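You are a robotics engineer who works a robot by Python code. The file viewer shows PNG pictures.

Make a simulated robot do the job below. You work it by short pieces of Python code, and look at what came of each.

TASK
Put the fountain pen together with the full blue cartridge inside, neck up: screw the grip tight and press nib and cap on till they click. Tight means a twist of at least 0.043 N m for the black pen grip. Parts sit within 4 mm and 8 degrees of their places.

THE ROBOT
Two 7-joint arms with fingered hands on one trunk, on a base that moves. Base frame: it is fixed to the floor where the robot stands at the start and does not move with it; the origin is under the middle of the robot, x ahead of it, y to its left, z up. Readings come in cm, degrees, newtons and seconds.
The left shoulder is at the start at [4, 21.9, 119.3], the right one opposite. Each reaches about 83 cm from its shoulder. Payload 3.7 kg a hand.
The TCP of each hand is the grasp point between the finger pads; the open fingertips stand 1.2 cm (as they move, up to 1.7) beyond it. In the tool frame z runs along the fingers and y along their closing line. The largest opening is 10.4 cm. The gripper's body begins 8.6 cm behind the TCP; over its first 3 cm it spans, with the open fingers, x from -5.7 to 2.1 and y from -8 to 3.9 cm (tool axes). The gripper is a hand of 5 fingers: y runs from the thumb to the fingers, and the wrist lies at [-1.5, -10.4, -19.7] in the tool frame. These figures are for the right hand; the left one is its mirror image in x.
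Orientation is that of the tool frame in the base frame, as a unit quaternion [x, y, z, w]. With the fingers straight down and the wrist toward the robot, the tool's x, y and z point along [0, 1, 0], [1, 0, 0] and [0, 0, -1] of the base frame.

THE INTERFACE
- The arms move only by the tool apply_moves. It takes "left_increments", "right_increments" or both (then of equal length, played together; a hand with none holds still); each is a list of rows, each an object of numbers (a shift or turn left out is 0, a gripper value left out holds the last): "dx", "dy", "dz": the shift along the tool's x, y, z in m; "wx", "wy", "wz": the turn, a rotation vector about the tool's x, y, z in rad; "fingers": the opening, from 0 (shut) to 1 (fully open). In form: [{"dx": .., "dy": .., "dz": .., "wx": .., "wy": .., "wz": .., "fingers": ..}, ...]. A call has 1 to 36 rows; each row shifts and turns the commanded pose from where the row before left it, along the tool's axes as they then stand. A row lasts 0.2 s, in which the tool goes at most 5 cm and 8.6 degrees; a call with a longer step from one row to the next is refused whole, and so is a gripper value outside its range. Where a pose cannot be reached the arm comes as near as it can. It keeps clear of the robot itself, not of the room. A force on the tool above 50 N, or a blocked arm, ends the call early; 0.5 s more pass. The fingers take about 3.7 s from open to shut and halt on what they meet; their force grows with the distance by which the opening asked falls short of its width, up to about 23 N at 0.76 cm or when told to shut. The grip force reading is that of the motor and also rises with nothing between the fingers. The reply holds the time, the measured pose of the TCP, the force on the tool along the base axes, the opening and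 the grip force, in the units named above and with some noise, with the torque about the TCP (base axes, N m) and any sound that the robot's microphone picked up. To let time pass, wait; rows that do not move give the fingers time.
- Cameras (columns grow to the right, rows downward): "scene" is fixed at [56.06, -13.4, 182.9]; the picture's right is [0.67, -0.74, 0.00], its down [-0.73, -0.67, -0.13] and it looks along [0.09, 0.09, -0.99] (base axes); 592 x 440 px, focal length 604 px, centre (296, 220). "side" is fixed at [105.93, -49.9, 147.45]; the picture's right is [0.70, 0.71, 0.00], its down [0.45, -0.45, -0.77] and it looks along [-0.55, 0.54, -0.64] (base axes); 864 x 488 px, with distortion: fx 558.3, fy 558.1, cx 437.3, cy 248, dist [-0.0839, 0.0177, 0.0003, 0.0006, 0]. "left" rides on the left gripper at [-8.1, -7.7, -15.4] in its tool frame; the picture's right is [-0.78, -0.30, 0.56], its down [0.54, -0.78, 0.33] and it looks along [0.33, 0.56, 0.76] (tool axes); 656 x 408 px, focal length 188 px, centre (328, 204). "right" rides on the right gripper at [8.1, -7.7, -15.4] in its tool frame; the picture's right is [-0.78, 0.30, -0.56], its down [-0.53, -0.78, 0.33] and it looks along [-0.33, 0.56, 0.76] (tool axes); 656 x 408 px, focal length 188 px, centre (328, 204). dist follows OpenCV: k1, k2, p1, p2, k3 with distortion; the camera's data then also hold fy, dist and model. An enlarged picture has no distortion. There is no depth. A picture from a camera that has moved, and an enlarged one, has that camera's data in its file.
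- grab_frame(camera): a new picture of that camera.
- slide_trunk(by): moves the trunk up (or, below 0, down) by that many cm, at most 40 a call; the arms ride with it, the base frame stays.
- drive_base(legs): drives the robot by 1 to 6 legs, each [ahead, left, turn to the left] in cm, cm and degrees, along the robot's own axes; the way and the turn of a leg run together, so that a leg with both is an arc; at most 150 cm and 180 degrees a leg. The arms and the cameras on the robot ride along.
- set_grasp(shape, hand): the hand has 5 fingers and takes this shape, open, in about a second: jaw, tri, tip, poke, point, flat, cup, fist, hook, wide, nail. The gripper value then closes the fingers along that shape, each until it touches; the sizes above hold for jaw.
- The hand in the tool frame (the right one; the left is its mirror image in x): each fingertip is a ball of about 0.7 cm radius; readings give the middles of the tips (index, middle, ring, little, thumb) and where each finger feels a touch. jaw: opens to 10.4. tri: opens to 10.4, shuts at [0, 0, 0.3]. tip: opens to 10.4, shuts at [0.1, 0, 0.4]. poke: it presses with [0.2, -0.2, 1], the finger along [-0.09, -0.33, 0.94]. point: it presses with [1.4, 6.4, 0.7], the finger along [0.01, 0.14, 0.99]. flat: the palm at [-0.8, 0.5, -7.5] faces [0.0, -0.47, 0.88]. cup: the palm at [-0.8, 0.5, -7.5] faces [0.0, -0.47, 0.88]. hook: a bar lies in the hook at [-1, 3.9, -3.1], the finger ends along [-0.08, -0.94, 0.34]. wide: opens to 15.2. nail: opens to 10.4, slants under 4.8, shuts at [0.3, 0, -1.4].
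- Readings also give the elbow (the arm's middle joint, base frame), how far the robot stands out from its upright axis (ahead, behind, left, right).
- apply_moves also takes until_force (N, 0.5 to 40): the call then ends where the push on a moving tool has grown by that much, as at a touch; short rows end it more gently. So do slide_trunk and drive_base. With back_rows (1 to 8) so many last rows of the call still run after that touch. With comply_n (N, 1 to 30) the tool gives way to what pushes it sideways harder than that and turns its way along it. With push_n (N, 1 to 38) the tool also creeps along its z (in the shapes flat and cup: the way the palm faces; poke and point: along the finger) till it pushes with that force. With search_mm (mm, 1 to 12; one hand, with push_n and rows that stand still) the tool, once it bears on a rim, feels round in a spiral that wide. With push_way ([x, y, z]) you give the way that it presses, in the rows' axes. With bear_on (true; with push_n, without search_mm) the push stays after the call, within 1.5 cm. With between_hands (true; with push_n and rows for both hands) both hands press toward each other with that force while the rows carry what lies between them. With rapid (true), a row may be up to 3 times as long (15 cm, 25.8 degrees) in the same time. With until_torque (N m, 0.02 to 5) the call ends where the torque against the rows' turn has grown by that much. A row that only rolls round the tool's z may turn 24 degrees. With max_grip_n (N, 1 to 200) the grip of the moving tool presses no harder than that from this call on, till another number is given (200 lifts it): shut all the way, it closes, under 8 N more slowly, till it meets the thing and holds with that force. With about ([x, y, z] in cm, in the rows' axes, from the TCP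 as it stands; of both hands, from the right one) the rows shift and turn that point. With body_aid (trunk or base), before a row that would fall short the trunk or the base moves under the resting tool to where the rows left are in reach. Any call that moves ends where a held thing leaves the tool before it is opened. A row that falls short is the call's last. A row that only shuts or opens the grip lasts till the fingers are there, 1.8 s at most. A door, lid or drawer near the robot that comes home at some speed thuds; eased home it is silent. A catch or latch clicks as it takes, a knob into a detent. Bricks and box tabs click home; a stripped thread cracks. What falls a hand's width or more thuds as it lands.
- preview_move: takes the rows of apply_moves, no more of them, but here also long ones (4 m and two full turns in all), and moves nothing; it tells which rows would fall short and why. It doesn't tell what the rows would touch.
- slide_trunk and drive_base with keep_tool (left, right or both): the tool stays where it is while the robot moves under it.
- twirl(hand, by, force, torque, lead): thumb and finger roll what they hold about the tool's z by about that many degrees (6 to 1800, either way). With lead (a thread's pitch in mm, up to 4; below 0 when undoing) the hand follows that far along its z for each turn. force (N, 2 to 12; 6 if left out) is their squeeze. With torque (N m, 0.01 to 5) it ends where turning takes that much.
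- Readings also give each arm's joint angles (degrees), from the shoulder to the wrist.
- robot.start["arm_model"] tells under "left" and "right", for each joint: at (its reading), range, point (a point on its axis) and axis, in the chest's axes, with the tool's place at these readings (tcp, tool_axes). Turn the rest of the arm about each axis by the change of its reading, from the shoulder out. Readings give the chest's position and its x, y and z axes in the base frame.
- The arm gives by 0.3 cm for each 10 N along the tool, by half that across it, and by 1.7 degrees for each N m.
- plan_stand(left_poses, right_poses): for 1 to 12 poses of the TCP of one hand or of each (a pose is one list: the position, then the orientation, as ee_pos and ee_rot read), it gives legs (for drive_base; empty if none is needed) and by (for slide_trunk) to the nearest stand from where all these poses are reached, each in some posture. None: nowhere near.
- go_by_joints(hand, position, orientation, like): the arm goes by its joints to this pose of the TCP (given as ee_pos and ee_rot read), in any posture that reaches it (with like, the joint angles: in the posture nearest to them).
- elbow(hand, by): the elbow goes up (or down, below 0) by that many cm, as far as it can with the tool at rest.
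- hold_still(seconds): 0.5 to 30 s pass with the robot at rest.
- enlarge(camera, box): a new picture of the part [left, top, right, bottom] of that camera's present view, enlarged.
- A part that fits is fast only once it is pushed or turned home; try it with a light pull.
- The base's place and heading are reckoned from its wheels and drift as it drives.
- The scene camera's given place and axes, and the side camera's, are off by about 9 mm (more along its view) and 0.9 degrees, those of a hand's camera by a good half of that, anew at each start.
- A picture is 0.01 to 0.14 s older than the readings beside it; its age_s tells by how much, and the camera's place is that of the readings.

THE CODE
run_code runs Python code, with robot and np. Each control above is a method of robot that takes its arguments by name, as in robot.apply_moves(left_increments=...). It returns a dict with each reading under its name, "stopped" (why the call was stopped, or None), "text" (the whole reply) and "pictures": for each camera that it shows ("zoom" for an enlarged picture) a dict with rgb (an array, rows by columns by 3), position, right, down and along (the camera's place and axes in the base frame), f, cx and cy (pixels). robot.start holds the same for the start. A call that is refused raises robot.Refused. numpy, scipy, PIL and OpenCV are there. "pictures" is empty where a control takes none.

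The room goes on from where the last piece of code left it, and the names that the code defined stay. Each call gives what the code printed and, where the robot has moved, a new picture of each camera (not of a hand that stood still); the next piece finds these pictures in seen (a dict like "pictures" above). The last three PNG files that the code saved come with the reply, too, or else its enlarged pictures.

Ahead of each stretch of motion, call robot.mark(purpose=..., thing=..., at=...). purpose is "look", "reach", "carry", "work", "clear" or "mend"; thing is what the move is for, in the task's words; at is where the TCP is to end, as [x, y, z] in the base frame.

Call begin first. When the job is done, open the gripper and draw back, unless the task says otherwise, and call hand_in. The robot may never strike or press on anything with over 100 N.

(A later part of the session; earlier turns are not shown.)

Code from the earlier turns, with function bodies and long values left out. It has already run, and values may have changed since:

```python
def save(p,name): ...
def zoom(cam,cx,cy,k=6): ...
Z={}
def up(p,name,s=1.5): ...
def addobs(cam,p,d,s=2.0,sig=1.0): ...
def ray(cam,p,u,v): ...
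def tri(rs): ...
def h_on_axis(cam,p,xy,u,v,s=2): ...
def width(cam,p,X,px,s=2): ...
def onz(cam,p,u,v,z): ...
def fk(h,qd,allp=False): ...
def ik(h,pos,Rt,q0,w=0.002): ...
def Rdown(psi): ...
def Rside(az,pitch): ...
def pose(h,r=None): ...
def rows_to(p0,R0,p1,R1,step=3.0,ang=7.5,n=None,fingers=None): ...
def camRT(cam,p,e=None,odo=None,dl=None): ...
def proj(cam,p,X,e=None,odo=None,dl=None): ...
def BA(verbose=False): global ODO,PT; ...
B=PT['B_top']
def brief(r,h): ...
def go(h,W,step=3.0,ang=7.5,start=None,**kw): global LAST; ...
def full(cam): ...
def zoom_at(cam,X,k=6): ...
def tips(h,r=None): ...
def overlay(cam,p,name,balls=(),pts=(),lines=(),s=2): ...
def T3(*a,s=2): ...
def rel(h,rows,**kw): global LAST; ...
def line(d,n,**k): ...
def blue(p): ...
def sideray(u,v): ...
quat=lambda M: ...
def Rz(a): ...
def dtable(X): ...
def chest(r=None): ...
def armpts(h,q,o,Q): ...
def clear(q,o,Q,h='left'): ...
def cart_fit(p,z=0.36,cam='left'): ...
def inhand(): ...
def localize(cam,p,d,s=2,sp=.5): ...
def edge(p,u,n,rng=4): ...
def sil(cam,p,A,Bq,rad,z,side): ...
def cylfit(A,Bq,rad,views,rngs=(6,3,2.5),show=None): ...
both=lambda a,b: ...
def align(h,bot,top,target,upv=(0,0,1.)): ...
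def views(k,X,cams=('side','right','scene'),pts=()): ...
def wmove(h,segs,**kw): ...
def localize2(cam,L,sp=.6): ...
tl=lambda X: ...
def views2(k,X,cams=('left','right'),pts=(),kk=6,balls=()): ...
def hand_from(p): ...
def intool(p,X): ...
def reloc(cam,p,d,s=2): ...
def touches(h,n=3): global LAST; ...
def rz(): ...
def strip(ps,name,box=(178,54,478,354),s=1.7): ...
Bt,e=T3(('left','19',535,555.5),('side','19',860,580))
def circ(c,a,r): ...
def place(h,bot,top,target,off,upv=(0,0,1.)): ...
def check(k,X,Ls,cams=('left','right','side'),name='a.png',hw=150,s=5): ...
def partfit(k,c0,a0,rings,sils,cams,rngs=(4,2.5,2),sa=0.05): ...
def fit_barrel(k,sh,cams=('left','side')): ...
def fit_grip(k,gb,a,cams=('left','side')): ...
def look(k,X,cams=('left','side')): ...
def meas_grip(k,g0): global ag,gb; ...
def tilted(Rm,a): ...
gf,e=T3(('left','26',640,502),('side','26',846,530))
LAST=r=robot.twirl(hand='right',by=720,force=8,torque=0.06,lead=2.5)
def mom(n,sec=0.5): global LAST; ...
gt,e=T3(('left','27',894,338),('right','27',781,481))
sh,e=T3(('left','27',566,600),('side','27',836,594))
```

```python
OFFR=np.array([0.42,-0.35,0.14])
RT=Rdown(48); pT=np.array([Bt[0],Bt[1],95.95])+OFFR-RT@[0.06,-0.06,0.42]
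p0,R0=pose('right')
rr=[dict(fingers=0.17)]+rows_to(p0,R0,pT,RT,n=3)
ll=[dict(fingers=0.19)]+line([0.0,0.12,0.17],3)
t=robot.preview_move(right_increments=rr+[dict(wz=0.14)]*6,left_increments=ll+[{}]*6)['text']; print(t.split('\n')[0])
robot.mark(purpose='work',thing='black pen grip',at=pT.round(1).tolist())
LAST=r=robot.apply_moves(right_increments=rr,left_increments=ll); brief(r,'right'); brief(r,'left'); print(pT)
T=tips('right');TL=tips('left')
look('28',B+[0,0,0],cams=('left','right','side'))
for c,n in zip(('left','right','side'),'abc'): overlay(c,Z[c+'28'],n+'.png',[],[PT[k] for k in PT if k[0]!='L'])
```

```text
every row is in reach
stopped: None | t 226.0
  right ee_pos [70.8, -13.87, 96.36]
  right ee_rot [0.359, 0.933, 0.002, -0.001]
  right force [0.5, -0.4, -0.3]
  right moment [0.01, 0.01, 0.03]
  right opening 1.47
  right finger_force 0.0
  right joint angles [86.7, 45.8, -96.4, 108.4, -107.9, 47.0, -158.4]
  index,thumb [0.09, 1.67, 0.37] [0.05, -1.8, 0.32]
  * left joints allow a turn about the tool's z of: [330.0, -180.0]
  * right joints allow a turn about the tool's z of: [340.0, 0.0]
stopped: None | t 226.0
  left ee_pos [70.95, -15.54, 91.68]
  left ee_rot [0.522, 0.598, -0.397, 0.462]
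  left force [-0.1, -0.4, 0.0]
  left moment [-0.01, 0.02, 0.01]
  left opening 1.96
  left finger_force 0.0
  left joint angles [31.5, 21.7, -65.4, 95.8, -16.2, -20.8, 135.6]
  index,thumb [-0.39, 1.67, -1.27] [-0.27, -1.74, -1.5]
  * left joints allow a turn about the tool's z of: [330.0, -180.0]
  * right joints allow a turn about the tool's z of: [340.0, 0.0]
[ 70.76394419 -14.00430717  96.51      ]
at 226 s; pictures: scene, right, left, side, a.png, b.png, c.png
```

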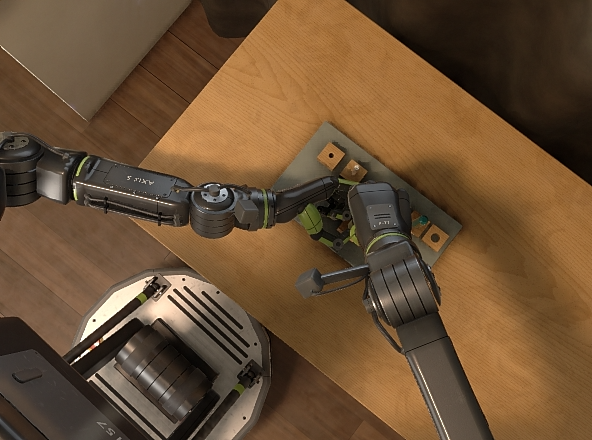

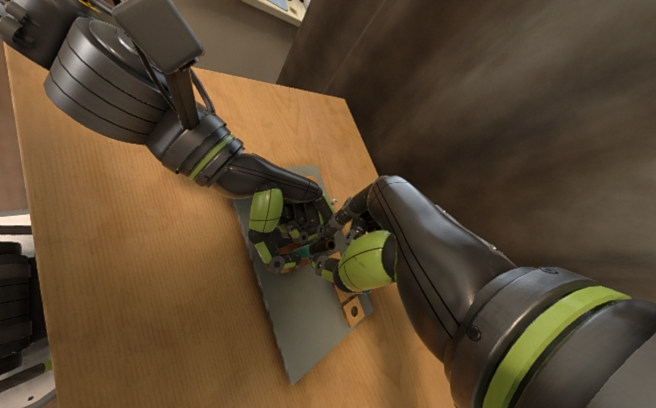

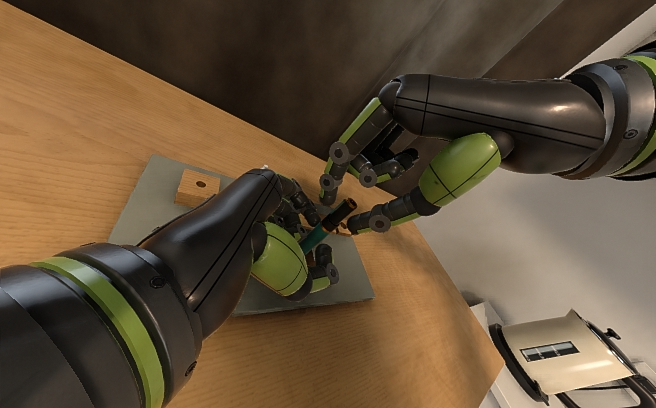

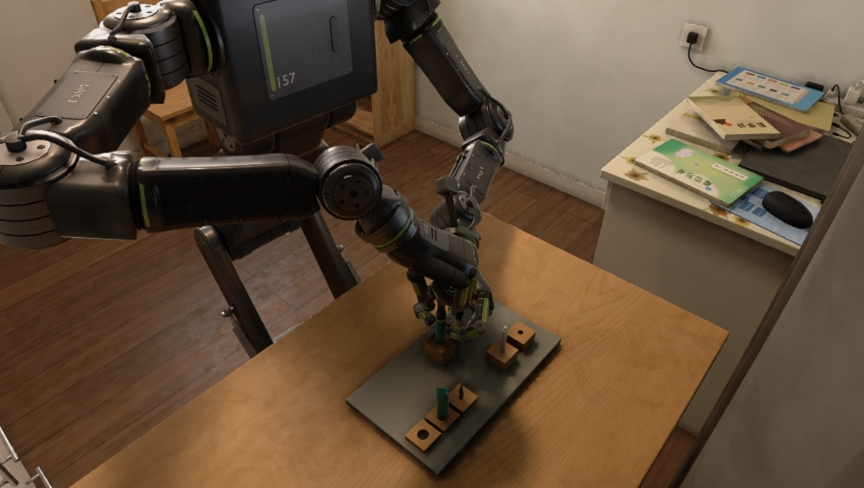

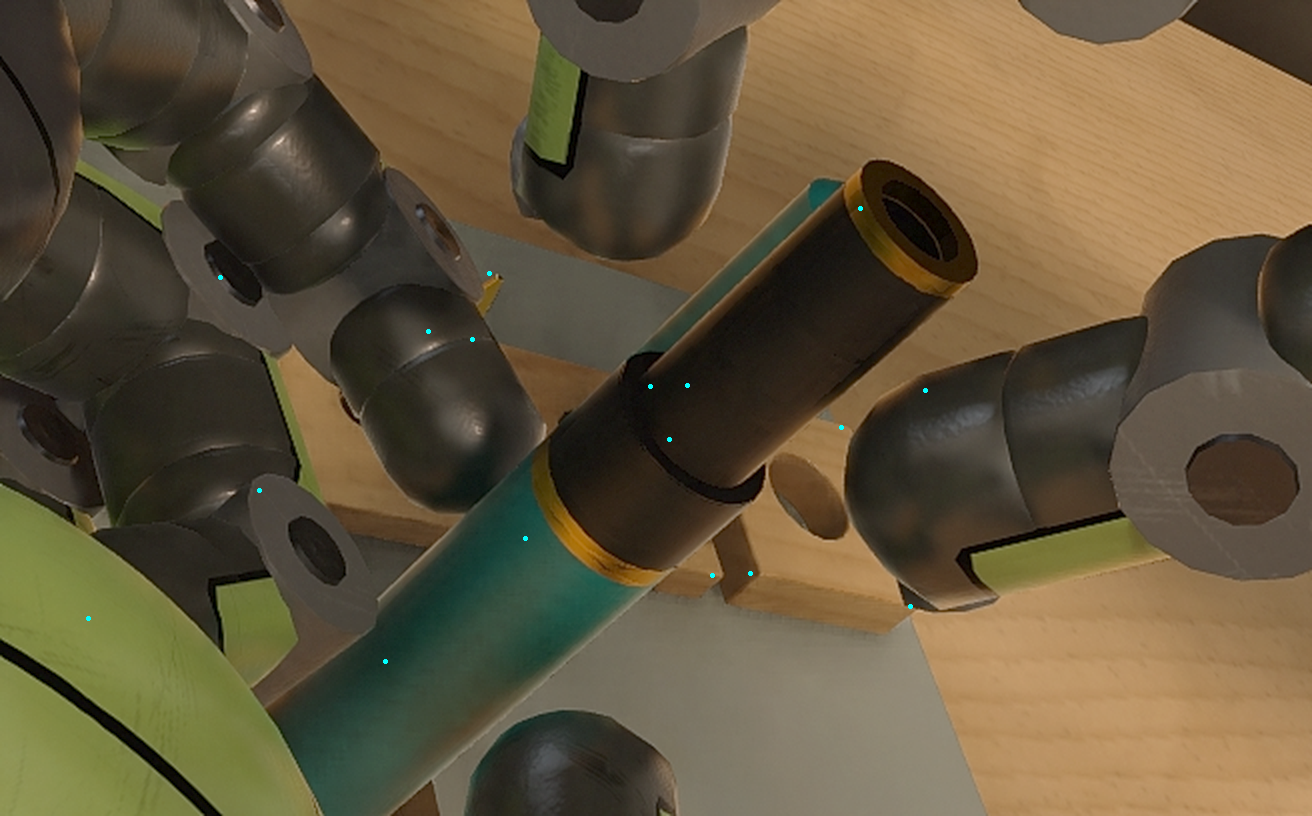

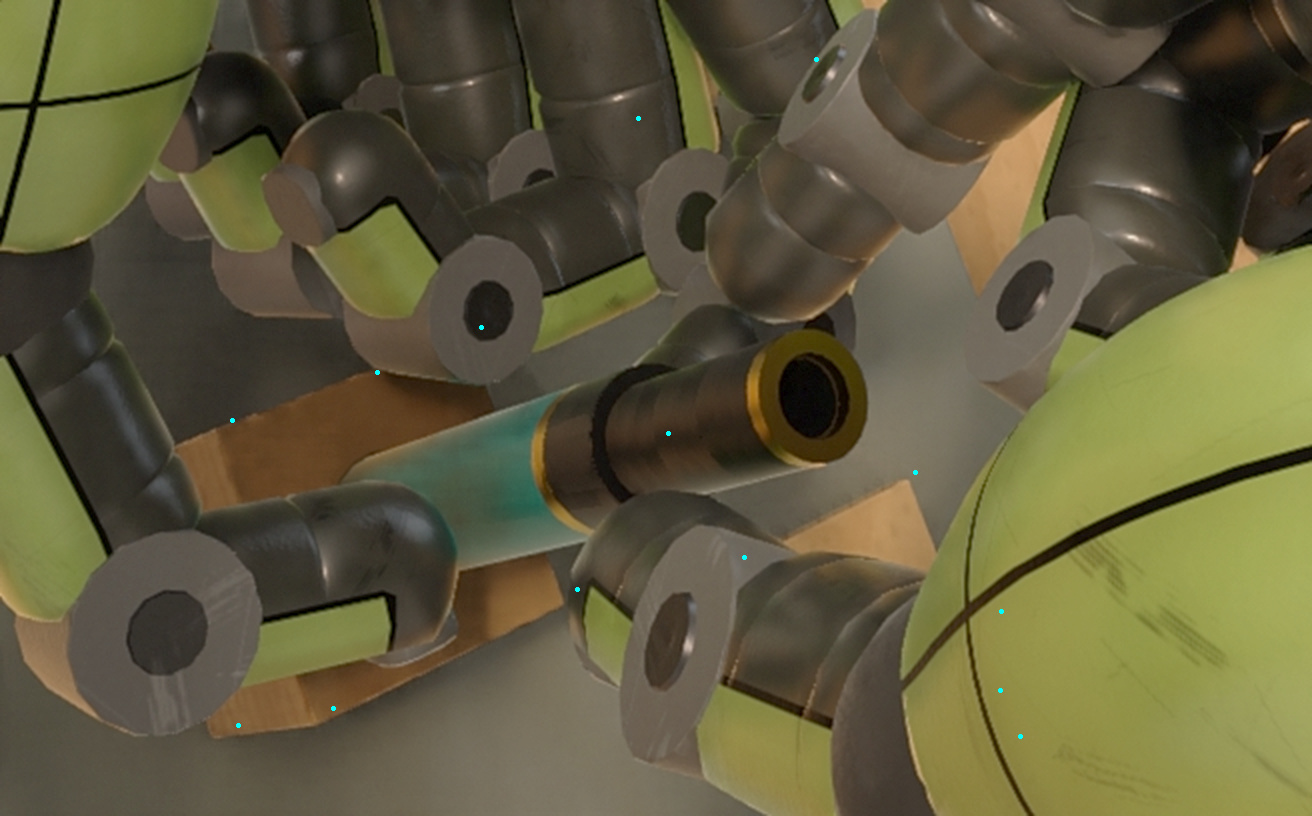

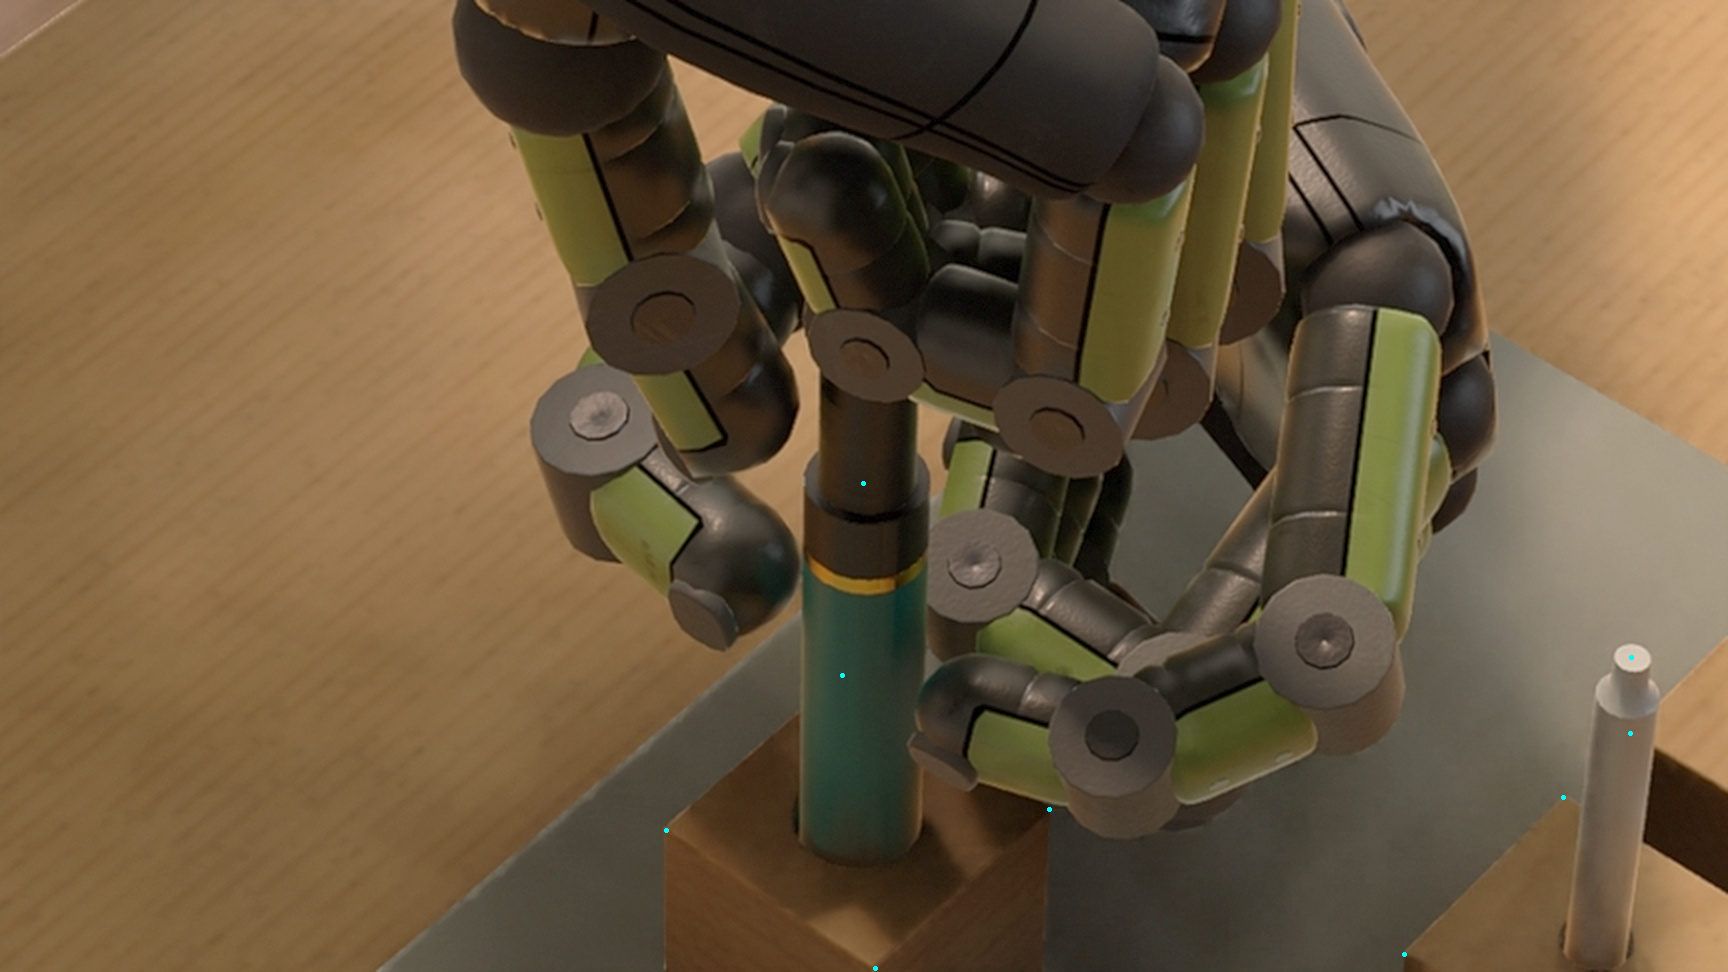

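```python
LAST=r=robot.apply_moves(right_increments=[dict(fingers=0),{},{}],left_increments=[dict(fingers=0),{},{}],max_grip_n=14); brief(r,'right'); print(r['left_fingertips'][0],r['left_fingertips'][4],r['left_finger_force'])
M1,F1=mom(6)
look('29',B+[0,0,0],cams=('left','right'))
for c,n in zip(('left','right'),'abc'): overlay(c,Z[c+'29'],n+'.png',s=1.3)
```

```text
stopped: None | t 227.8
  right ee_pos [70.79, -13.91, 96.35]
  right ee_rot [0.36, 0.933, 0.002, -0.002]
  right force [-1.6, -0.3, 0.3]
  right moment [0.02, -0.04, -0.01]
  right opening 0.48
  right finger_force 6.1
  right joint angles [86.6, 45.8, -96.4, 108.4, -108.0, 47.1, -158.3]
  index,thumb [0.92, 0.65, 0.41] [-0.25, -0.8, 0.23]
  * left_mean force: [1.0, -0.85, -0.24]
  * left_touch: [[-0.53, 0.61, -1.48], -, -, -, [-0.3, -0.69, -1.81]]
  * right_mean force: [-0.92, 0.52, 0.12]
  * right_touch: [[0.55, 0.53, 0.42], -, -, -, [-0.01, -0.37, 0.22]]
  * left joints allow a turn about the tool's z of: [330.0, -180.0]
  * right joints allow a turn about the tool's z of: [340.0, 0.0]
[-0.66, 0.88, -1.31] [-0.3, -1.18, -1.68] 13.9
M right,left [ 0.007 -0.015  0.007  0.022  0.017 -0.012] sd [0.021 0.017 0.02  0.021 0.011 0.019] F [-0.53  0.98  0.09  0.88 -2.17  0.25]
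at 231 s; pictures: scene, right, left, side, a.png, b.png
```

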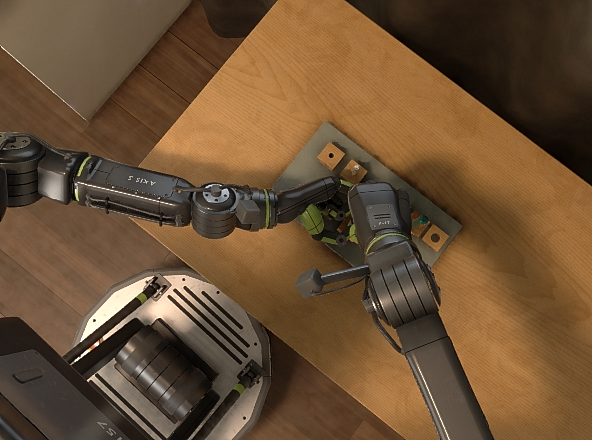

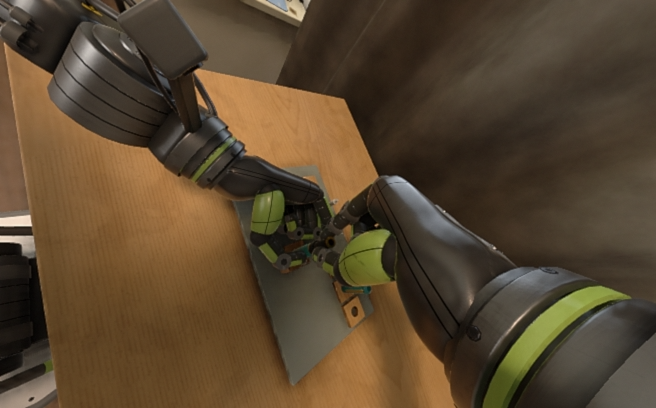

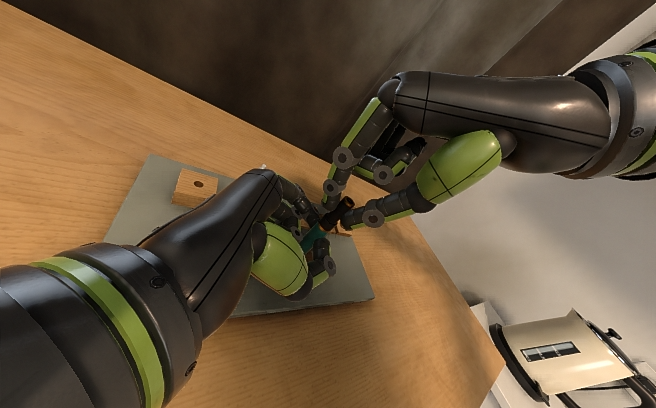

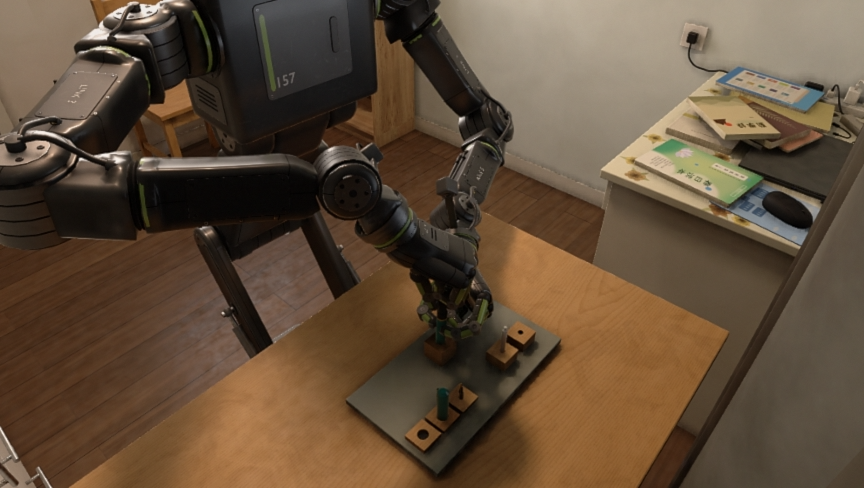

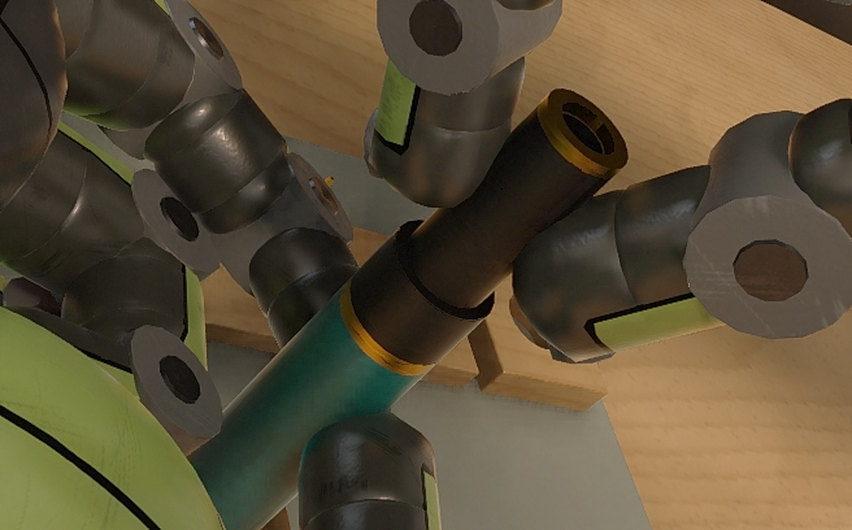

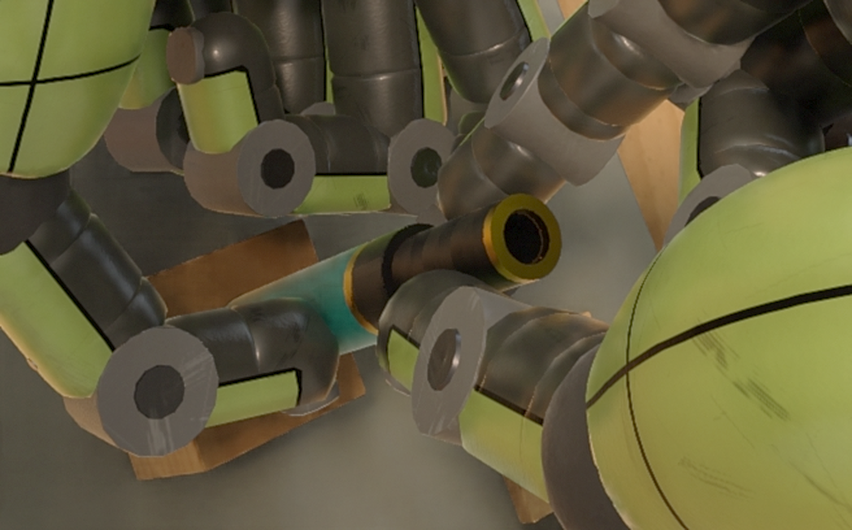

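```python
r=rel('right',[dict(wz=float(np.radians(3)))]*9,until_torque=0.07,about=[0.2,0.05,0.4]); print(r['left_fingertips'][0],r['left_fingertips'][4],r['left_finger_force'])
M2,F2=mom(8); brief(LAST,'right')
look('30',B+[0,0,0],cams=('left','right'))
for c,n in zip(('left','right'),'abc'): overlay(c,Z[c+'30'],n+'.png',s=1.3)
```

```text
stopped: None | t 233.1
  right ee_pos [70.76, -13.69, 96.39]
  right ee_rot [0.567, 0.824, 0.001, -0.001]
  right force [-1.0, 0.5, -0.3]
  right moment [0.0, 0.01, 0.02]
  right opening 0.49
  right finger_force 11.5
  right joint angles [84.3, 42.5, -94.3, 115.0, -129.5, 63.7, -118.1]
  index,thumb [0.13, 0.88, 0.4] [-0.14, -1.13, 0.29]
  * left_touch: [[-0.35, 0.55, -1.63], -, -, -, [-0.31, -0.63, -1.66]]
  * right_touch: [[0.06, 0.52, 0.39], -, -, -, [0.08, -0.73, 0.29]]
  * right joints allow a turn about the tool's z of: [310.0, -30.0]
[-0.44, 0.89, -1.39] [-0.23, -1.16, -1.59] 14.3
M right,left [-0.008 -0.002  0.02   0.008  0.012 -0.036] sd [0.022 0.016 0.024 0.02  0.017 0.017] F [-1.01  1.56  0.18  1.69 -4.01  0.01]
stopped: None | t 237.1
  right ee_pos [70.68, -13.91, 96.2]
  right ee_rot [0.567, 0.824, 0.0, -0.002]
  right force [-0.5, 1.2, 0.0]
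  right moment [0.0, 0.02, 0.02]
  right opening 0.53
  right finger_force 13.8
  right joint angles [84.4, 42.5, -94.4, 114.9, -129.4, 63.6, -118.2]
  index,thumb [0.13, 0.89, 0.36] [0.09, -1.12, 0.21]
  * left_mean force: [1.96, -4.36, 0.18]
  * left_touch: [[-0.29, 0.49, -1.56], -, -, -, [-0.29, -0.66, -1.71]]
  * right_mean force: [-0.67, 1.59, -0.1]
  * right_touch: [[0.11, 0.43, 0.45], -, -, -, [-0.03, -0.55, 0.35]]
at 237 s; pictures: scene, right, side, a.png, b.png
```

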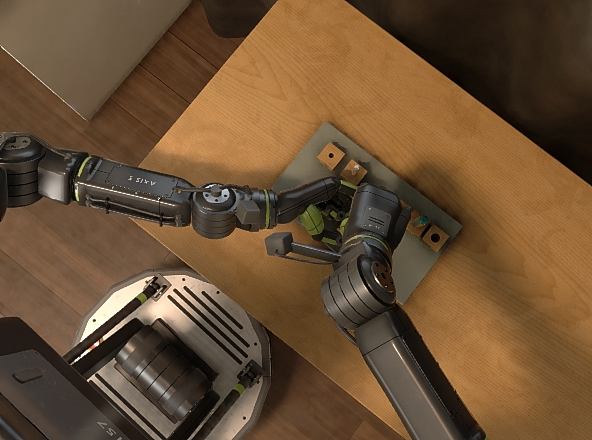

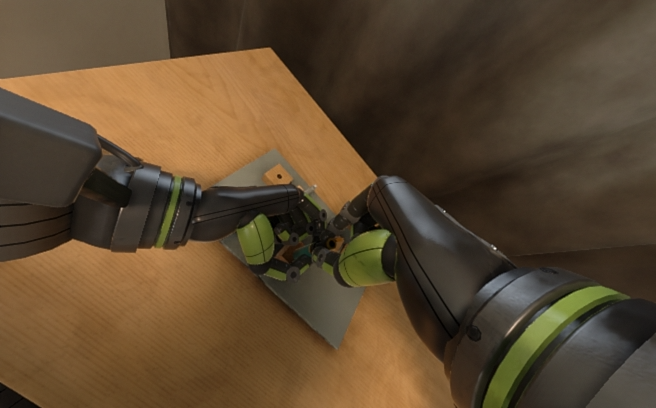

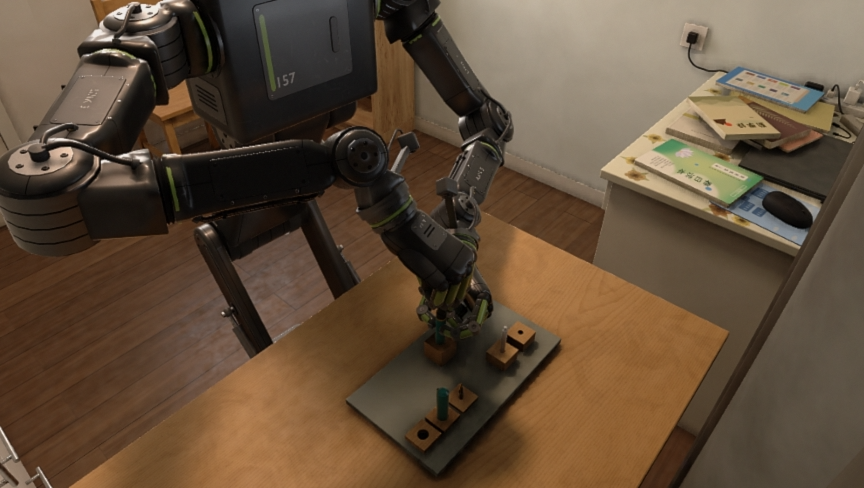

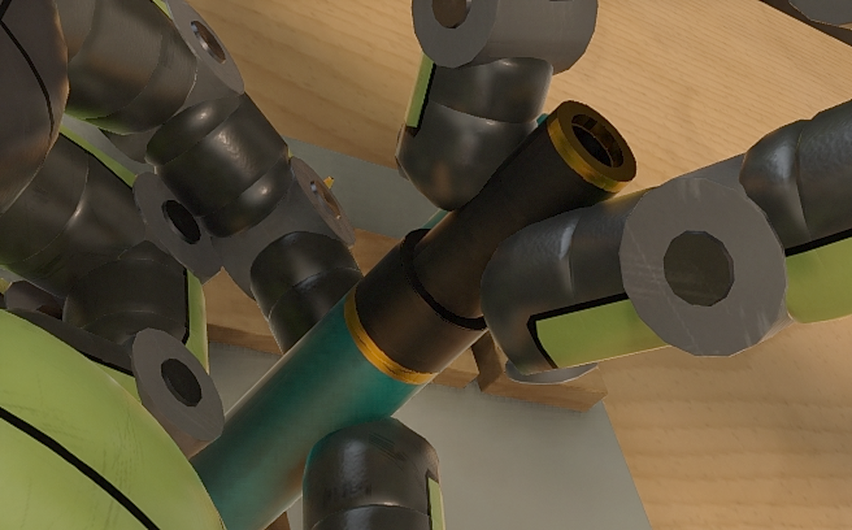

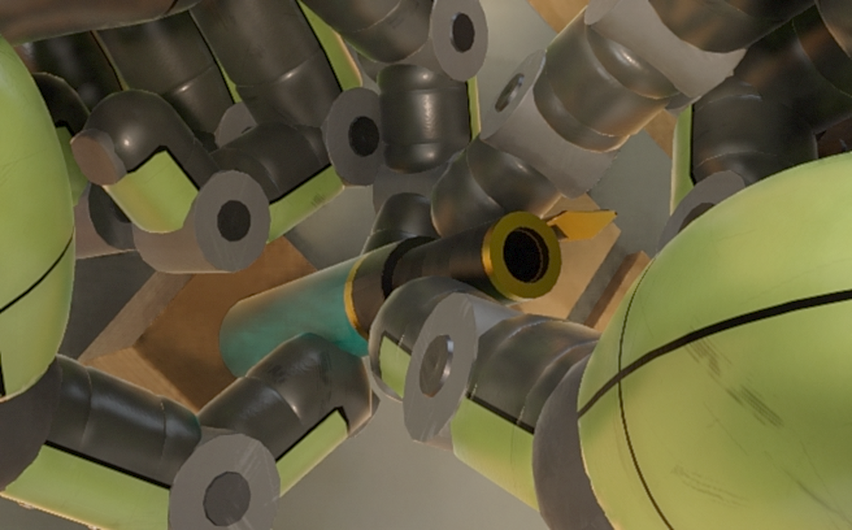

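```python
print(full('left')['position'],full('right')['position'])
r=rel('right',[dict(wz=float(np.radians(2.5)))]*9,until_torque=0.05,about=[0.06,-0.08,0.4]); print(r['left_fingertips'][0],r['left_fingertips'][4],r['left_finger_force'],r['left_moment'])
def pure(M,F):
    o=[]
    for i,h in enumerate(('right','left')):
        t=[x for x in LAST.get(h+'_touch',[]) if x]
        if t: o.append(round(float(M[3*i+2]-np.cross(pose(h)[1]@np.mean(t,0)/100,F[3*i:3*i+3])[2]),3))
    print('torque about pen axis (right,left)',o)
pure(*mom(4)); pure(*mom(4)); brief(LAST,'right')
look('31',B+[0,0,0],cams=('left','right'))
for c,n in zip(('left','right'),'abc'): overlay(c,Z[c+'31'],n+'.png',s=1.3)
```

```text
[ 61.34  -4.2  103.51] [ 60.73  -9.12 111.8 ]
stopped: None | t 239.4
  right ee_pos [70.74, -14.04, 96.39]
  right ee_rot [0.717, 0.697, 0.0, 0.001]
  right force [-0.9, 1.2, -0.5]
  right moment [-0.02, 0.0, 0.02]
  right opening 0.65
  right finger_force 7.1
  right joint angles [84.6, 36.3, -94.8, 115.6, -134.8, 81.1, -93.2]
  index,thumb [0.13, 0.89, 0.36] [0.06, -1.18, 0.3]
  * left_touch: [[-0.28, 0.41, -1.56], -, -, -, [-0.25, -0.75, -1.69]]
  * right_touch: [[0.11, 0.47, 0.39], -, -, -, [0.11, -0.61, 0.29]]
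  * right joints allow a turn about the tool's z of: [290.0, -50.0]
[-0.44, 0.89, -1.39] [-0.23, -1.16, -1.59] 14.5 [0.05, 0.0, -0.06]
M right,left [ 0.002  0.005  0.04   0.018  0.002 -0.045] sd [0.008 0.027 0.012 0.018 0.015 0.011] F [-0.42  1.85  0.05  1.36 -4.08  0.79]
torque about pen axis (right,left) [0.041, -0.037]
M right,left [ 0.02  -0.025  0.058  0.022  0.012 -0.042] sd [0.022 0.022 0.011 0.013 0.013 0.018] F [-0.27  1.93 -0.02  1.58 -4.04  0.72]
torque about pen axis (right,left) [0.058, -0.032]
stopped: None | t 243.4
  right ee_pos [70.73, -14.03, 96.39]
  right ee_rot [0.716, 0.698, 0.0, 0.002]
  right force [-0.4, 2.1, 0.7]
  right moment [0.03, -0.02, 0.06]
  right opening 0.62
  right finger_force 14.2
  right joint angles [84.6, 36.2, -94.8, 115.6, -134.8, 81.0, -93.2]
  index,thumb [0.13, 0.89, 0.36] [0.07, -1.12, 0.27]
  * left_mean force: [1.33, -3.71, 1.06]
  * left_touch: [[-0.31, 0.49, -1.57], -, -, -, [-0.35, -0.69, -1.7]]
  * right_mean force: [-0.19, 2.19, 0.25]
  * right_touch: [[0.07, 0.51, 0.43], -, -, -, [0.14, -0.64, 0.36]]
at 243 s; pictures: scene, right, side, a.png, b.png
```

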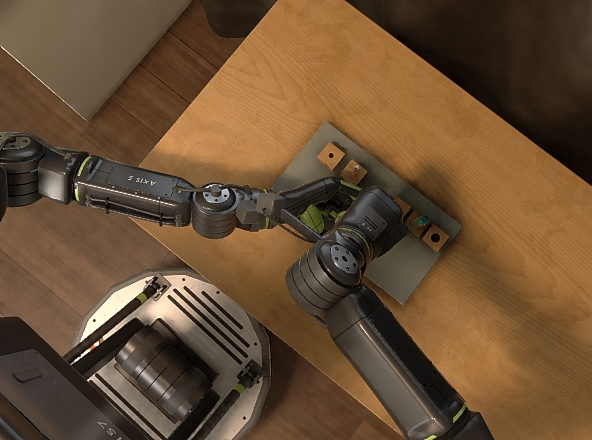

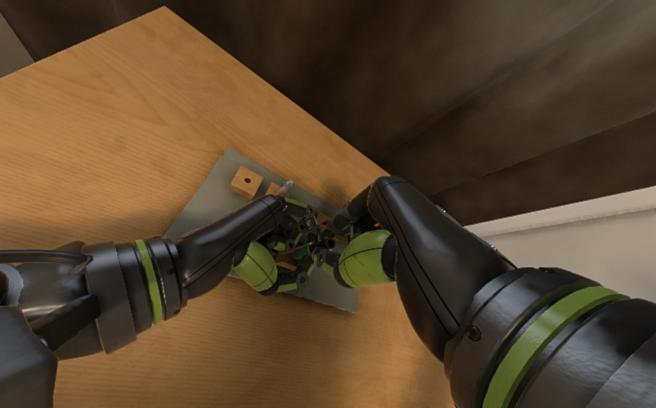

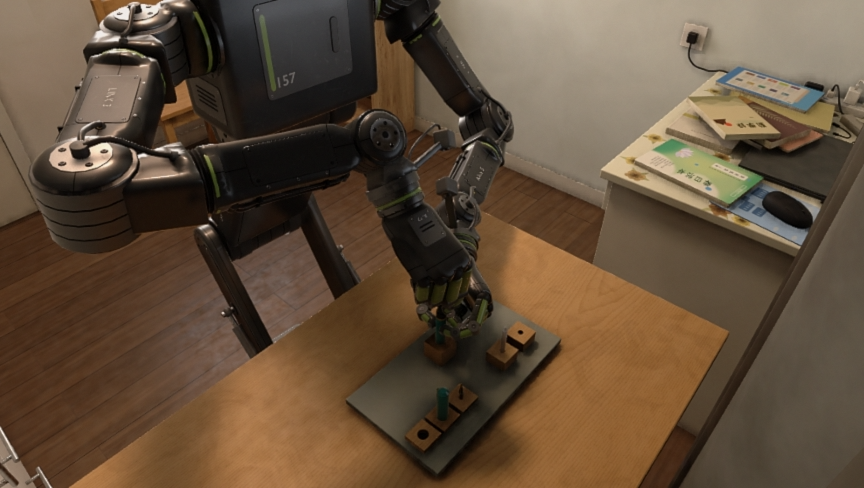

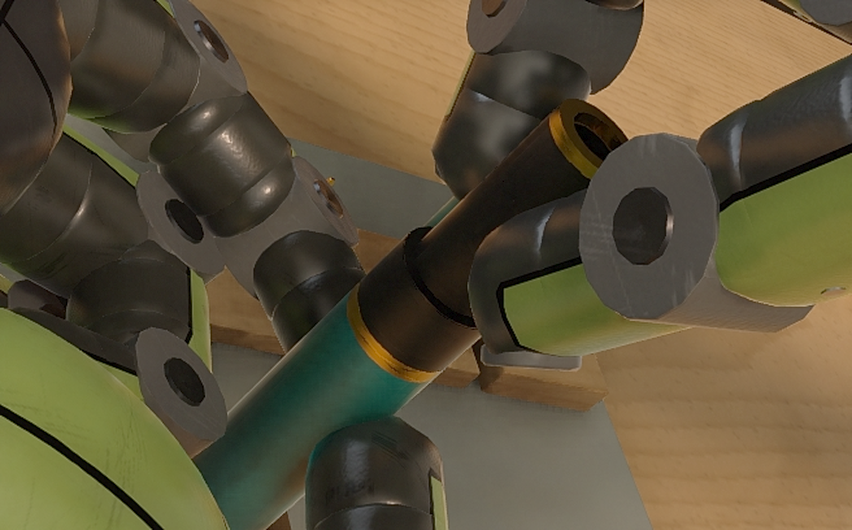

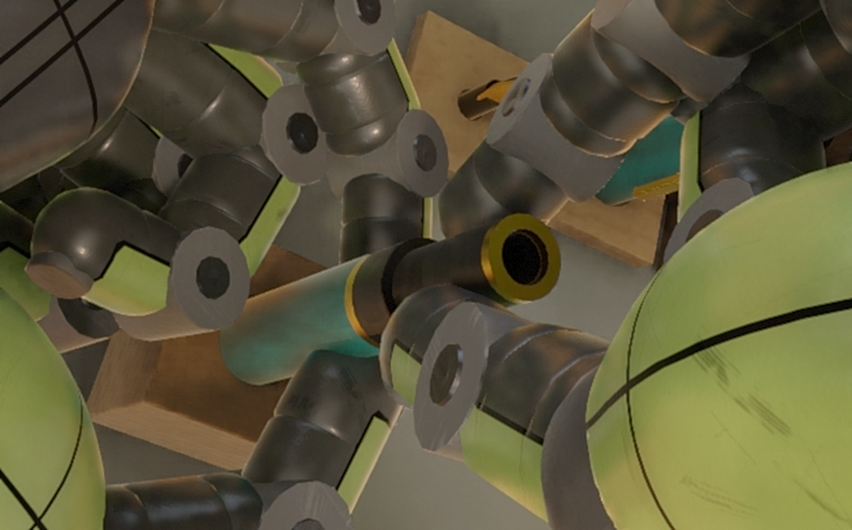

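```python
r=rel('right',[dict(wz=float(np.radians(2)))]*7,until_torque=0.04,about=[0.08,-0.08,0.4]); print(r['left_fingertips'][0],r['left_fingertips'][4],r['left_finger_force'],r['left_moment'])
pure(*mom(6)); pure(*mom(6))
```

```text
stopped: None | t 245.3
  right ee_pos [70.62, -13.99, 96.37]
  right ee_rot [0.796, 0.605, 0.0, -0.002]
  right force [-1.1, 3.8, 0.3]
  right moment [0.05, -0.01, 0.05]
  right opening 0.6
  right finger_force 14.1
  right joint angles [83.9, 31.6, -93.7, 113.4, -134.0, 91.5, -80.7]
  index,thumb [0.13, 0.89, 0.36] [-0.06, -1.05, 0.35]
  * left_touch: [[-0.37, 0.5, -1.59], -, -, -, [-0.2, -0.72, -1.72]]
  * right_touch: [[0.04, 0.46, 0.33], -, -, -, [0.02, -0.59, 0.26]]
  * right joints allow a turn about the tool's z of: [280.0, -70.0]
[-0.44, 0.89, -1.39] [-0.23, -1.16, -1.59] 14.3 [0.04, 0.02, -0.06]
M right,left [ 0.01  -0.012  0.045  0.047  0.045 -0.065] sd [0.012 0.011 0.028 0.022 0.01  0.017] F [-1.05  2.04 -0.06  2.04 -4.83  0.89]
torque about pen axis (right,left) [0.045, -0.049]
M right,left [ 0.023 -0.01   0.045  0.052  0.033 -0.047] sd [0.014 0.012 0.013 0.027 0.012 0.015] F [-0.88  2.27 -0.1   1.43 -4.55  0.9 ]
torque about pen axis (right,left) [0.046, -0.039]
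at 251 s; pictures: scene, right, side
```

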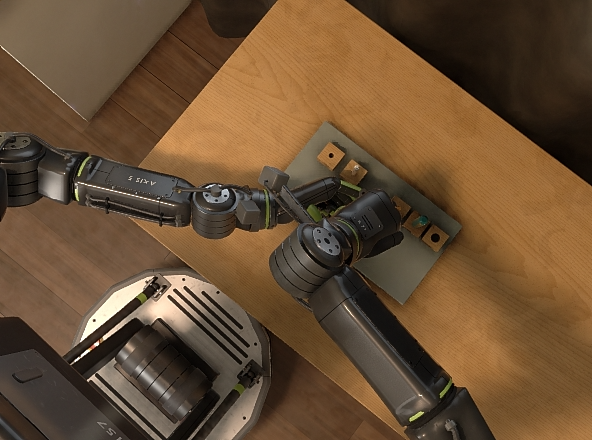

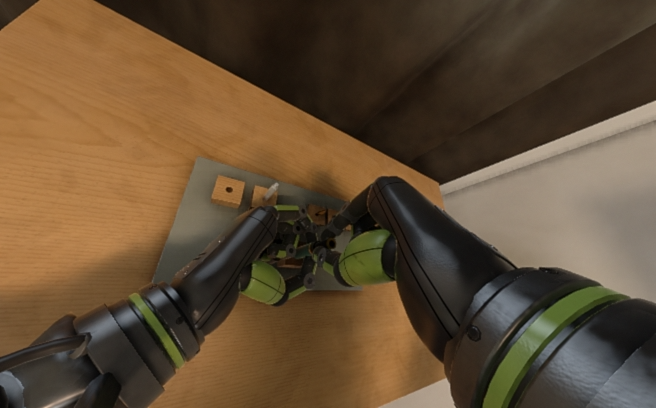

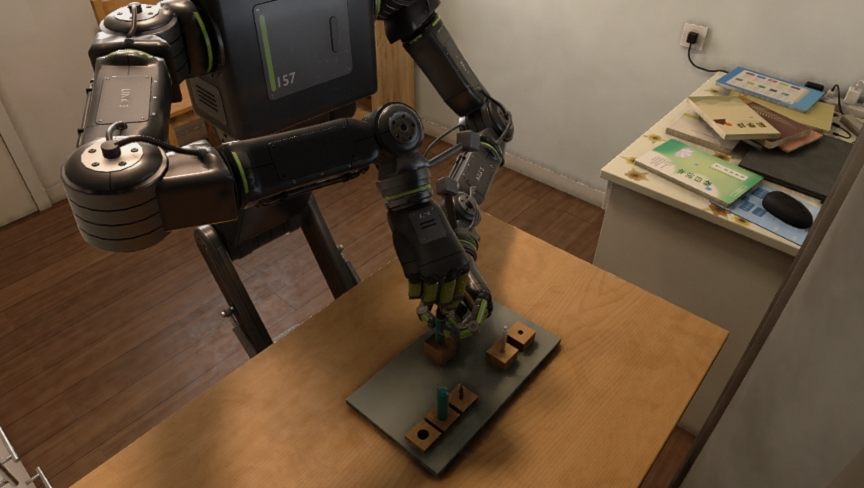

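```python
a0=rz(); l0=zoom_at('left',B+OFFR+[0,0,-1],6)
rows=[dict(wz=float(np.radians(2)))]*8
print(robot.preview_move(right_increments=rows)['text'].split('\n')[0])
r=rel('right',rows,until_torque=0.04,about=[0.05,-0.08,0.4]); print(r['left_fingertips'][0],r['left_fingertips'][4],r['left_finger_force'],r['left_moment'])
pure(*mom(6)); pure(*mom(6))
a1=rz(); l1=zoom_at('left',B+OFFR+[0,0,-1],6)
strip([a0,a1],'a.png',box=(188,104,428,304),s=3.4); strip([l0,l1],'b.png',box=(208,54,508,324),s=2.7)
```

```text
every row is in reach
stopped: None | t 253.2
  right ee_pos [70.5, -14.04, 96.39]
  right ee_rot [0.872, 0.489, 0.003, 0.0]
  right force [0.0, 1.9, 0.2]
  right moment [0.02, 0.02, 0.05]
  right opening 0.48
  right finger_force 14.3
  right joint angles [83.7, 26.4, -93.6, 109.5, -131.5, 101.6, -66.7]
  index,thumb [0.14, 0.82, 0.39] [0.13, -1.07, 0.3]
  * left_touch: [[-0.34, 0.64, -1.6], -, -, -, [-0.17, -0.64, -1.66]]
  * right_touch: [[0.06, 0.51, 0.43], -, -, -, [0.12, -0.57, 0.26]]
  * right joints allow a turn about the tool's z of: [260.0, -80.0]
[-0.46, 0.91, -1.3] [-0.17, -1.24, -1.6] 14.2 [0.04, -0.02, -0.05]
M right,left [ 0.008 -0.023  0.057  0.03  -0.012 -0.052] sd [0.013 0.017 0.02  0.018 0.023 0.024] F [ 0.    2.09 -0.06  0.32 -4.45  0.46]
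torque about pen axis (right,left) [0.056, -0.06]
M right,left [ 0.02  -0.008  0.048  0.03   0.035 -0.042] sd [0.021 0.019 0.024 0.012 0.048 0.016] F [-0.68  2.52  0.39  0.97 -4.63 -0.04]
torque about pen axis (right,left) [0.047, -0.042]
at 259 s; pictures: scene, right, side, a.png, b.png
```

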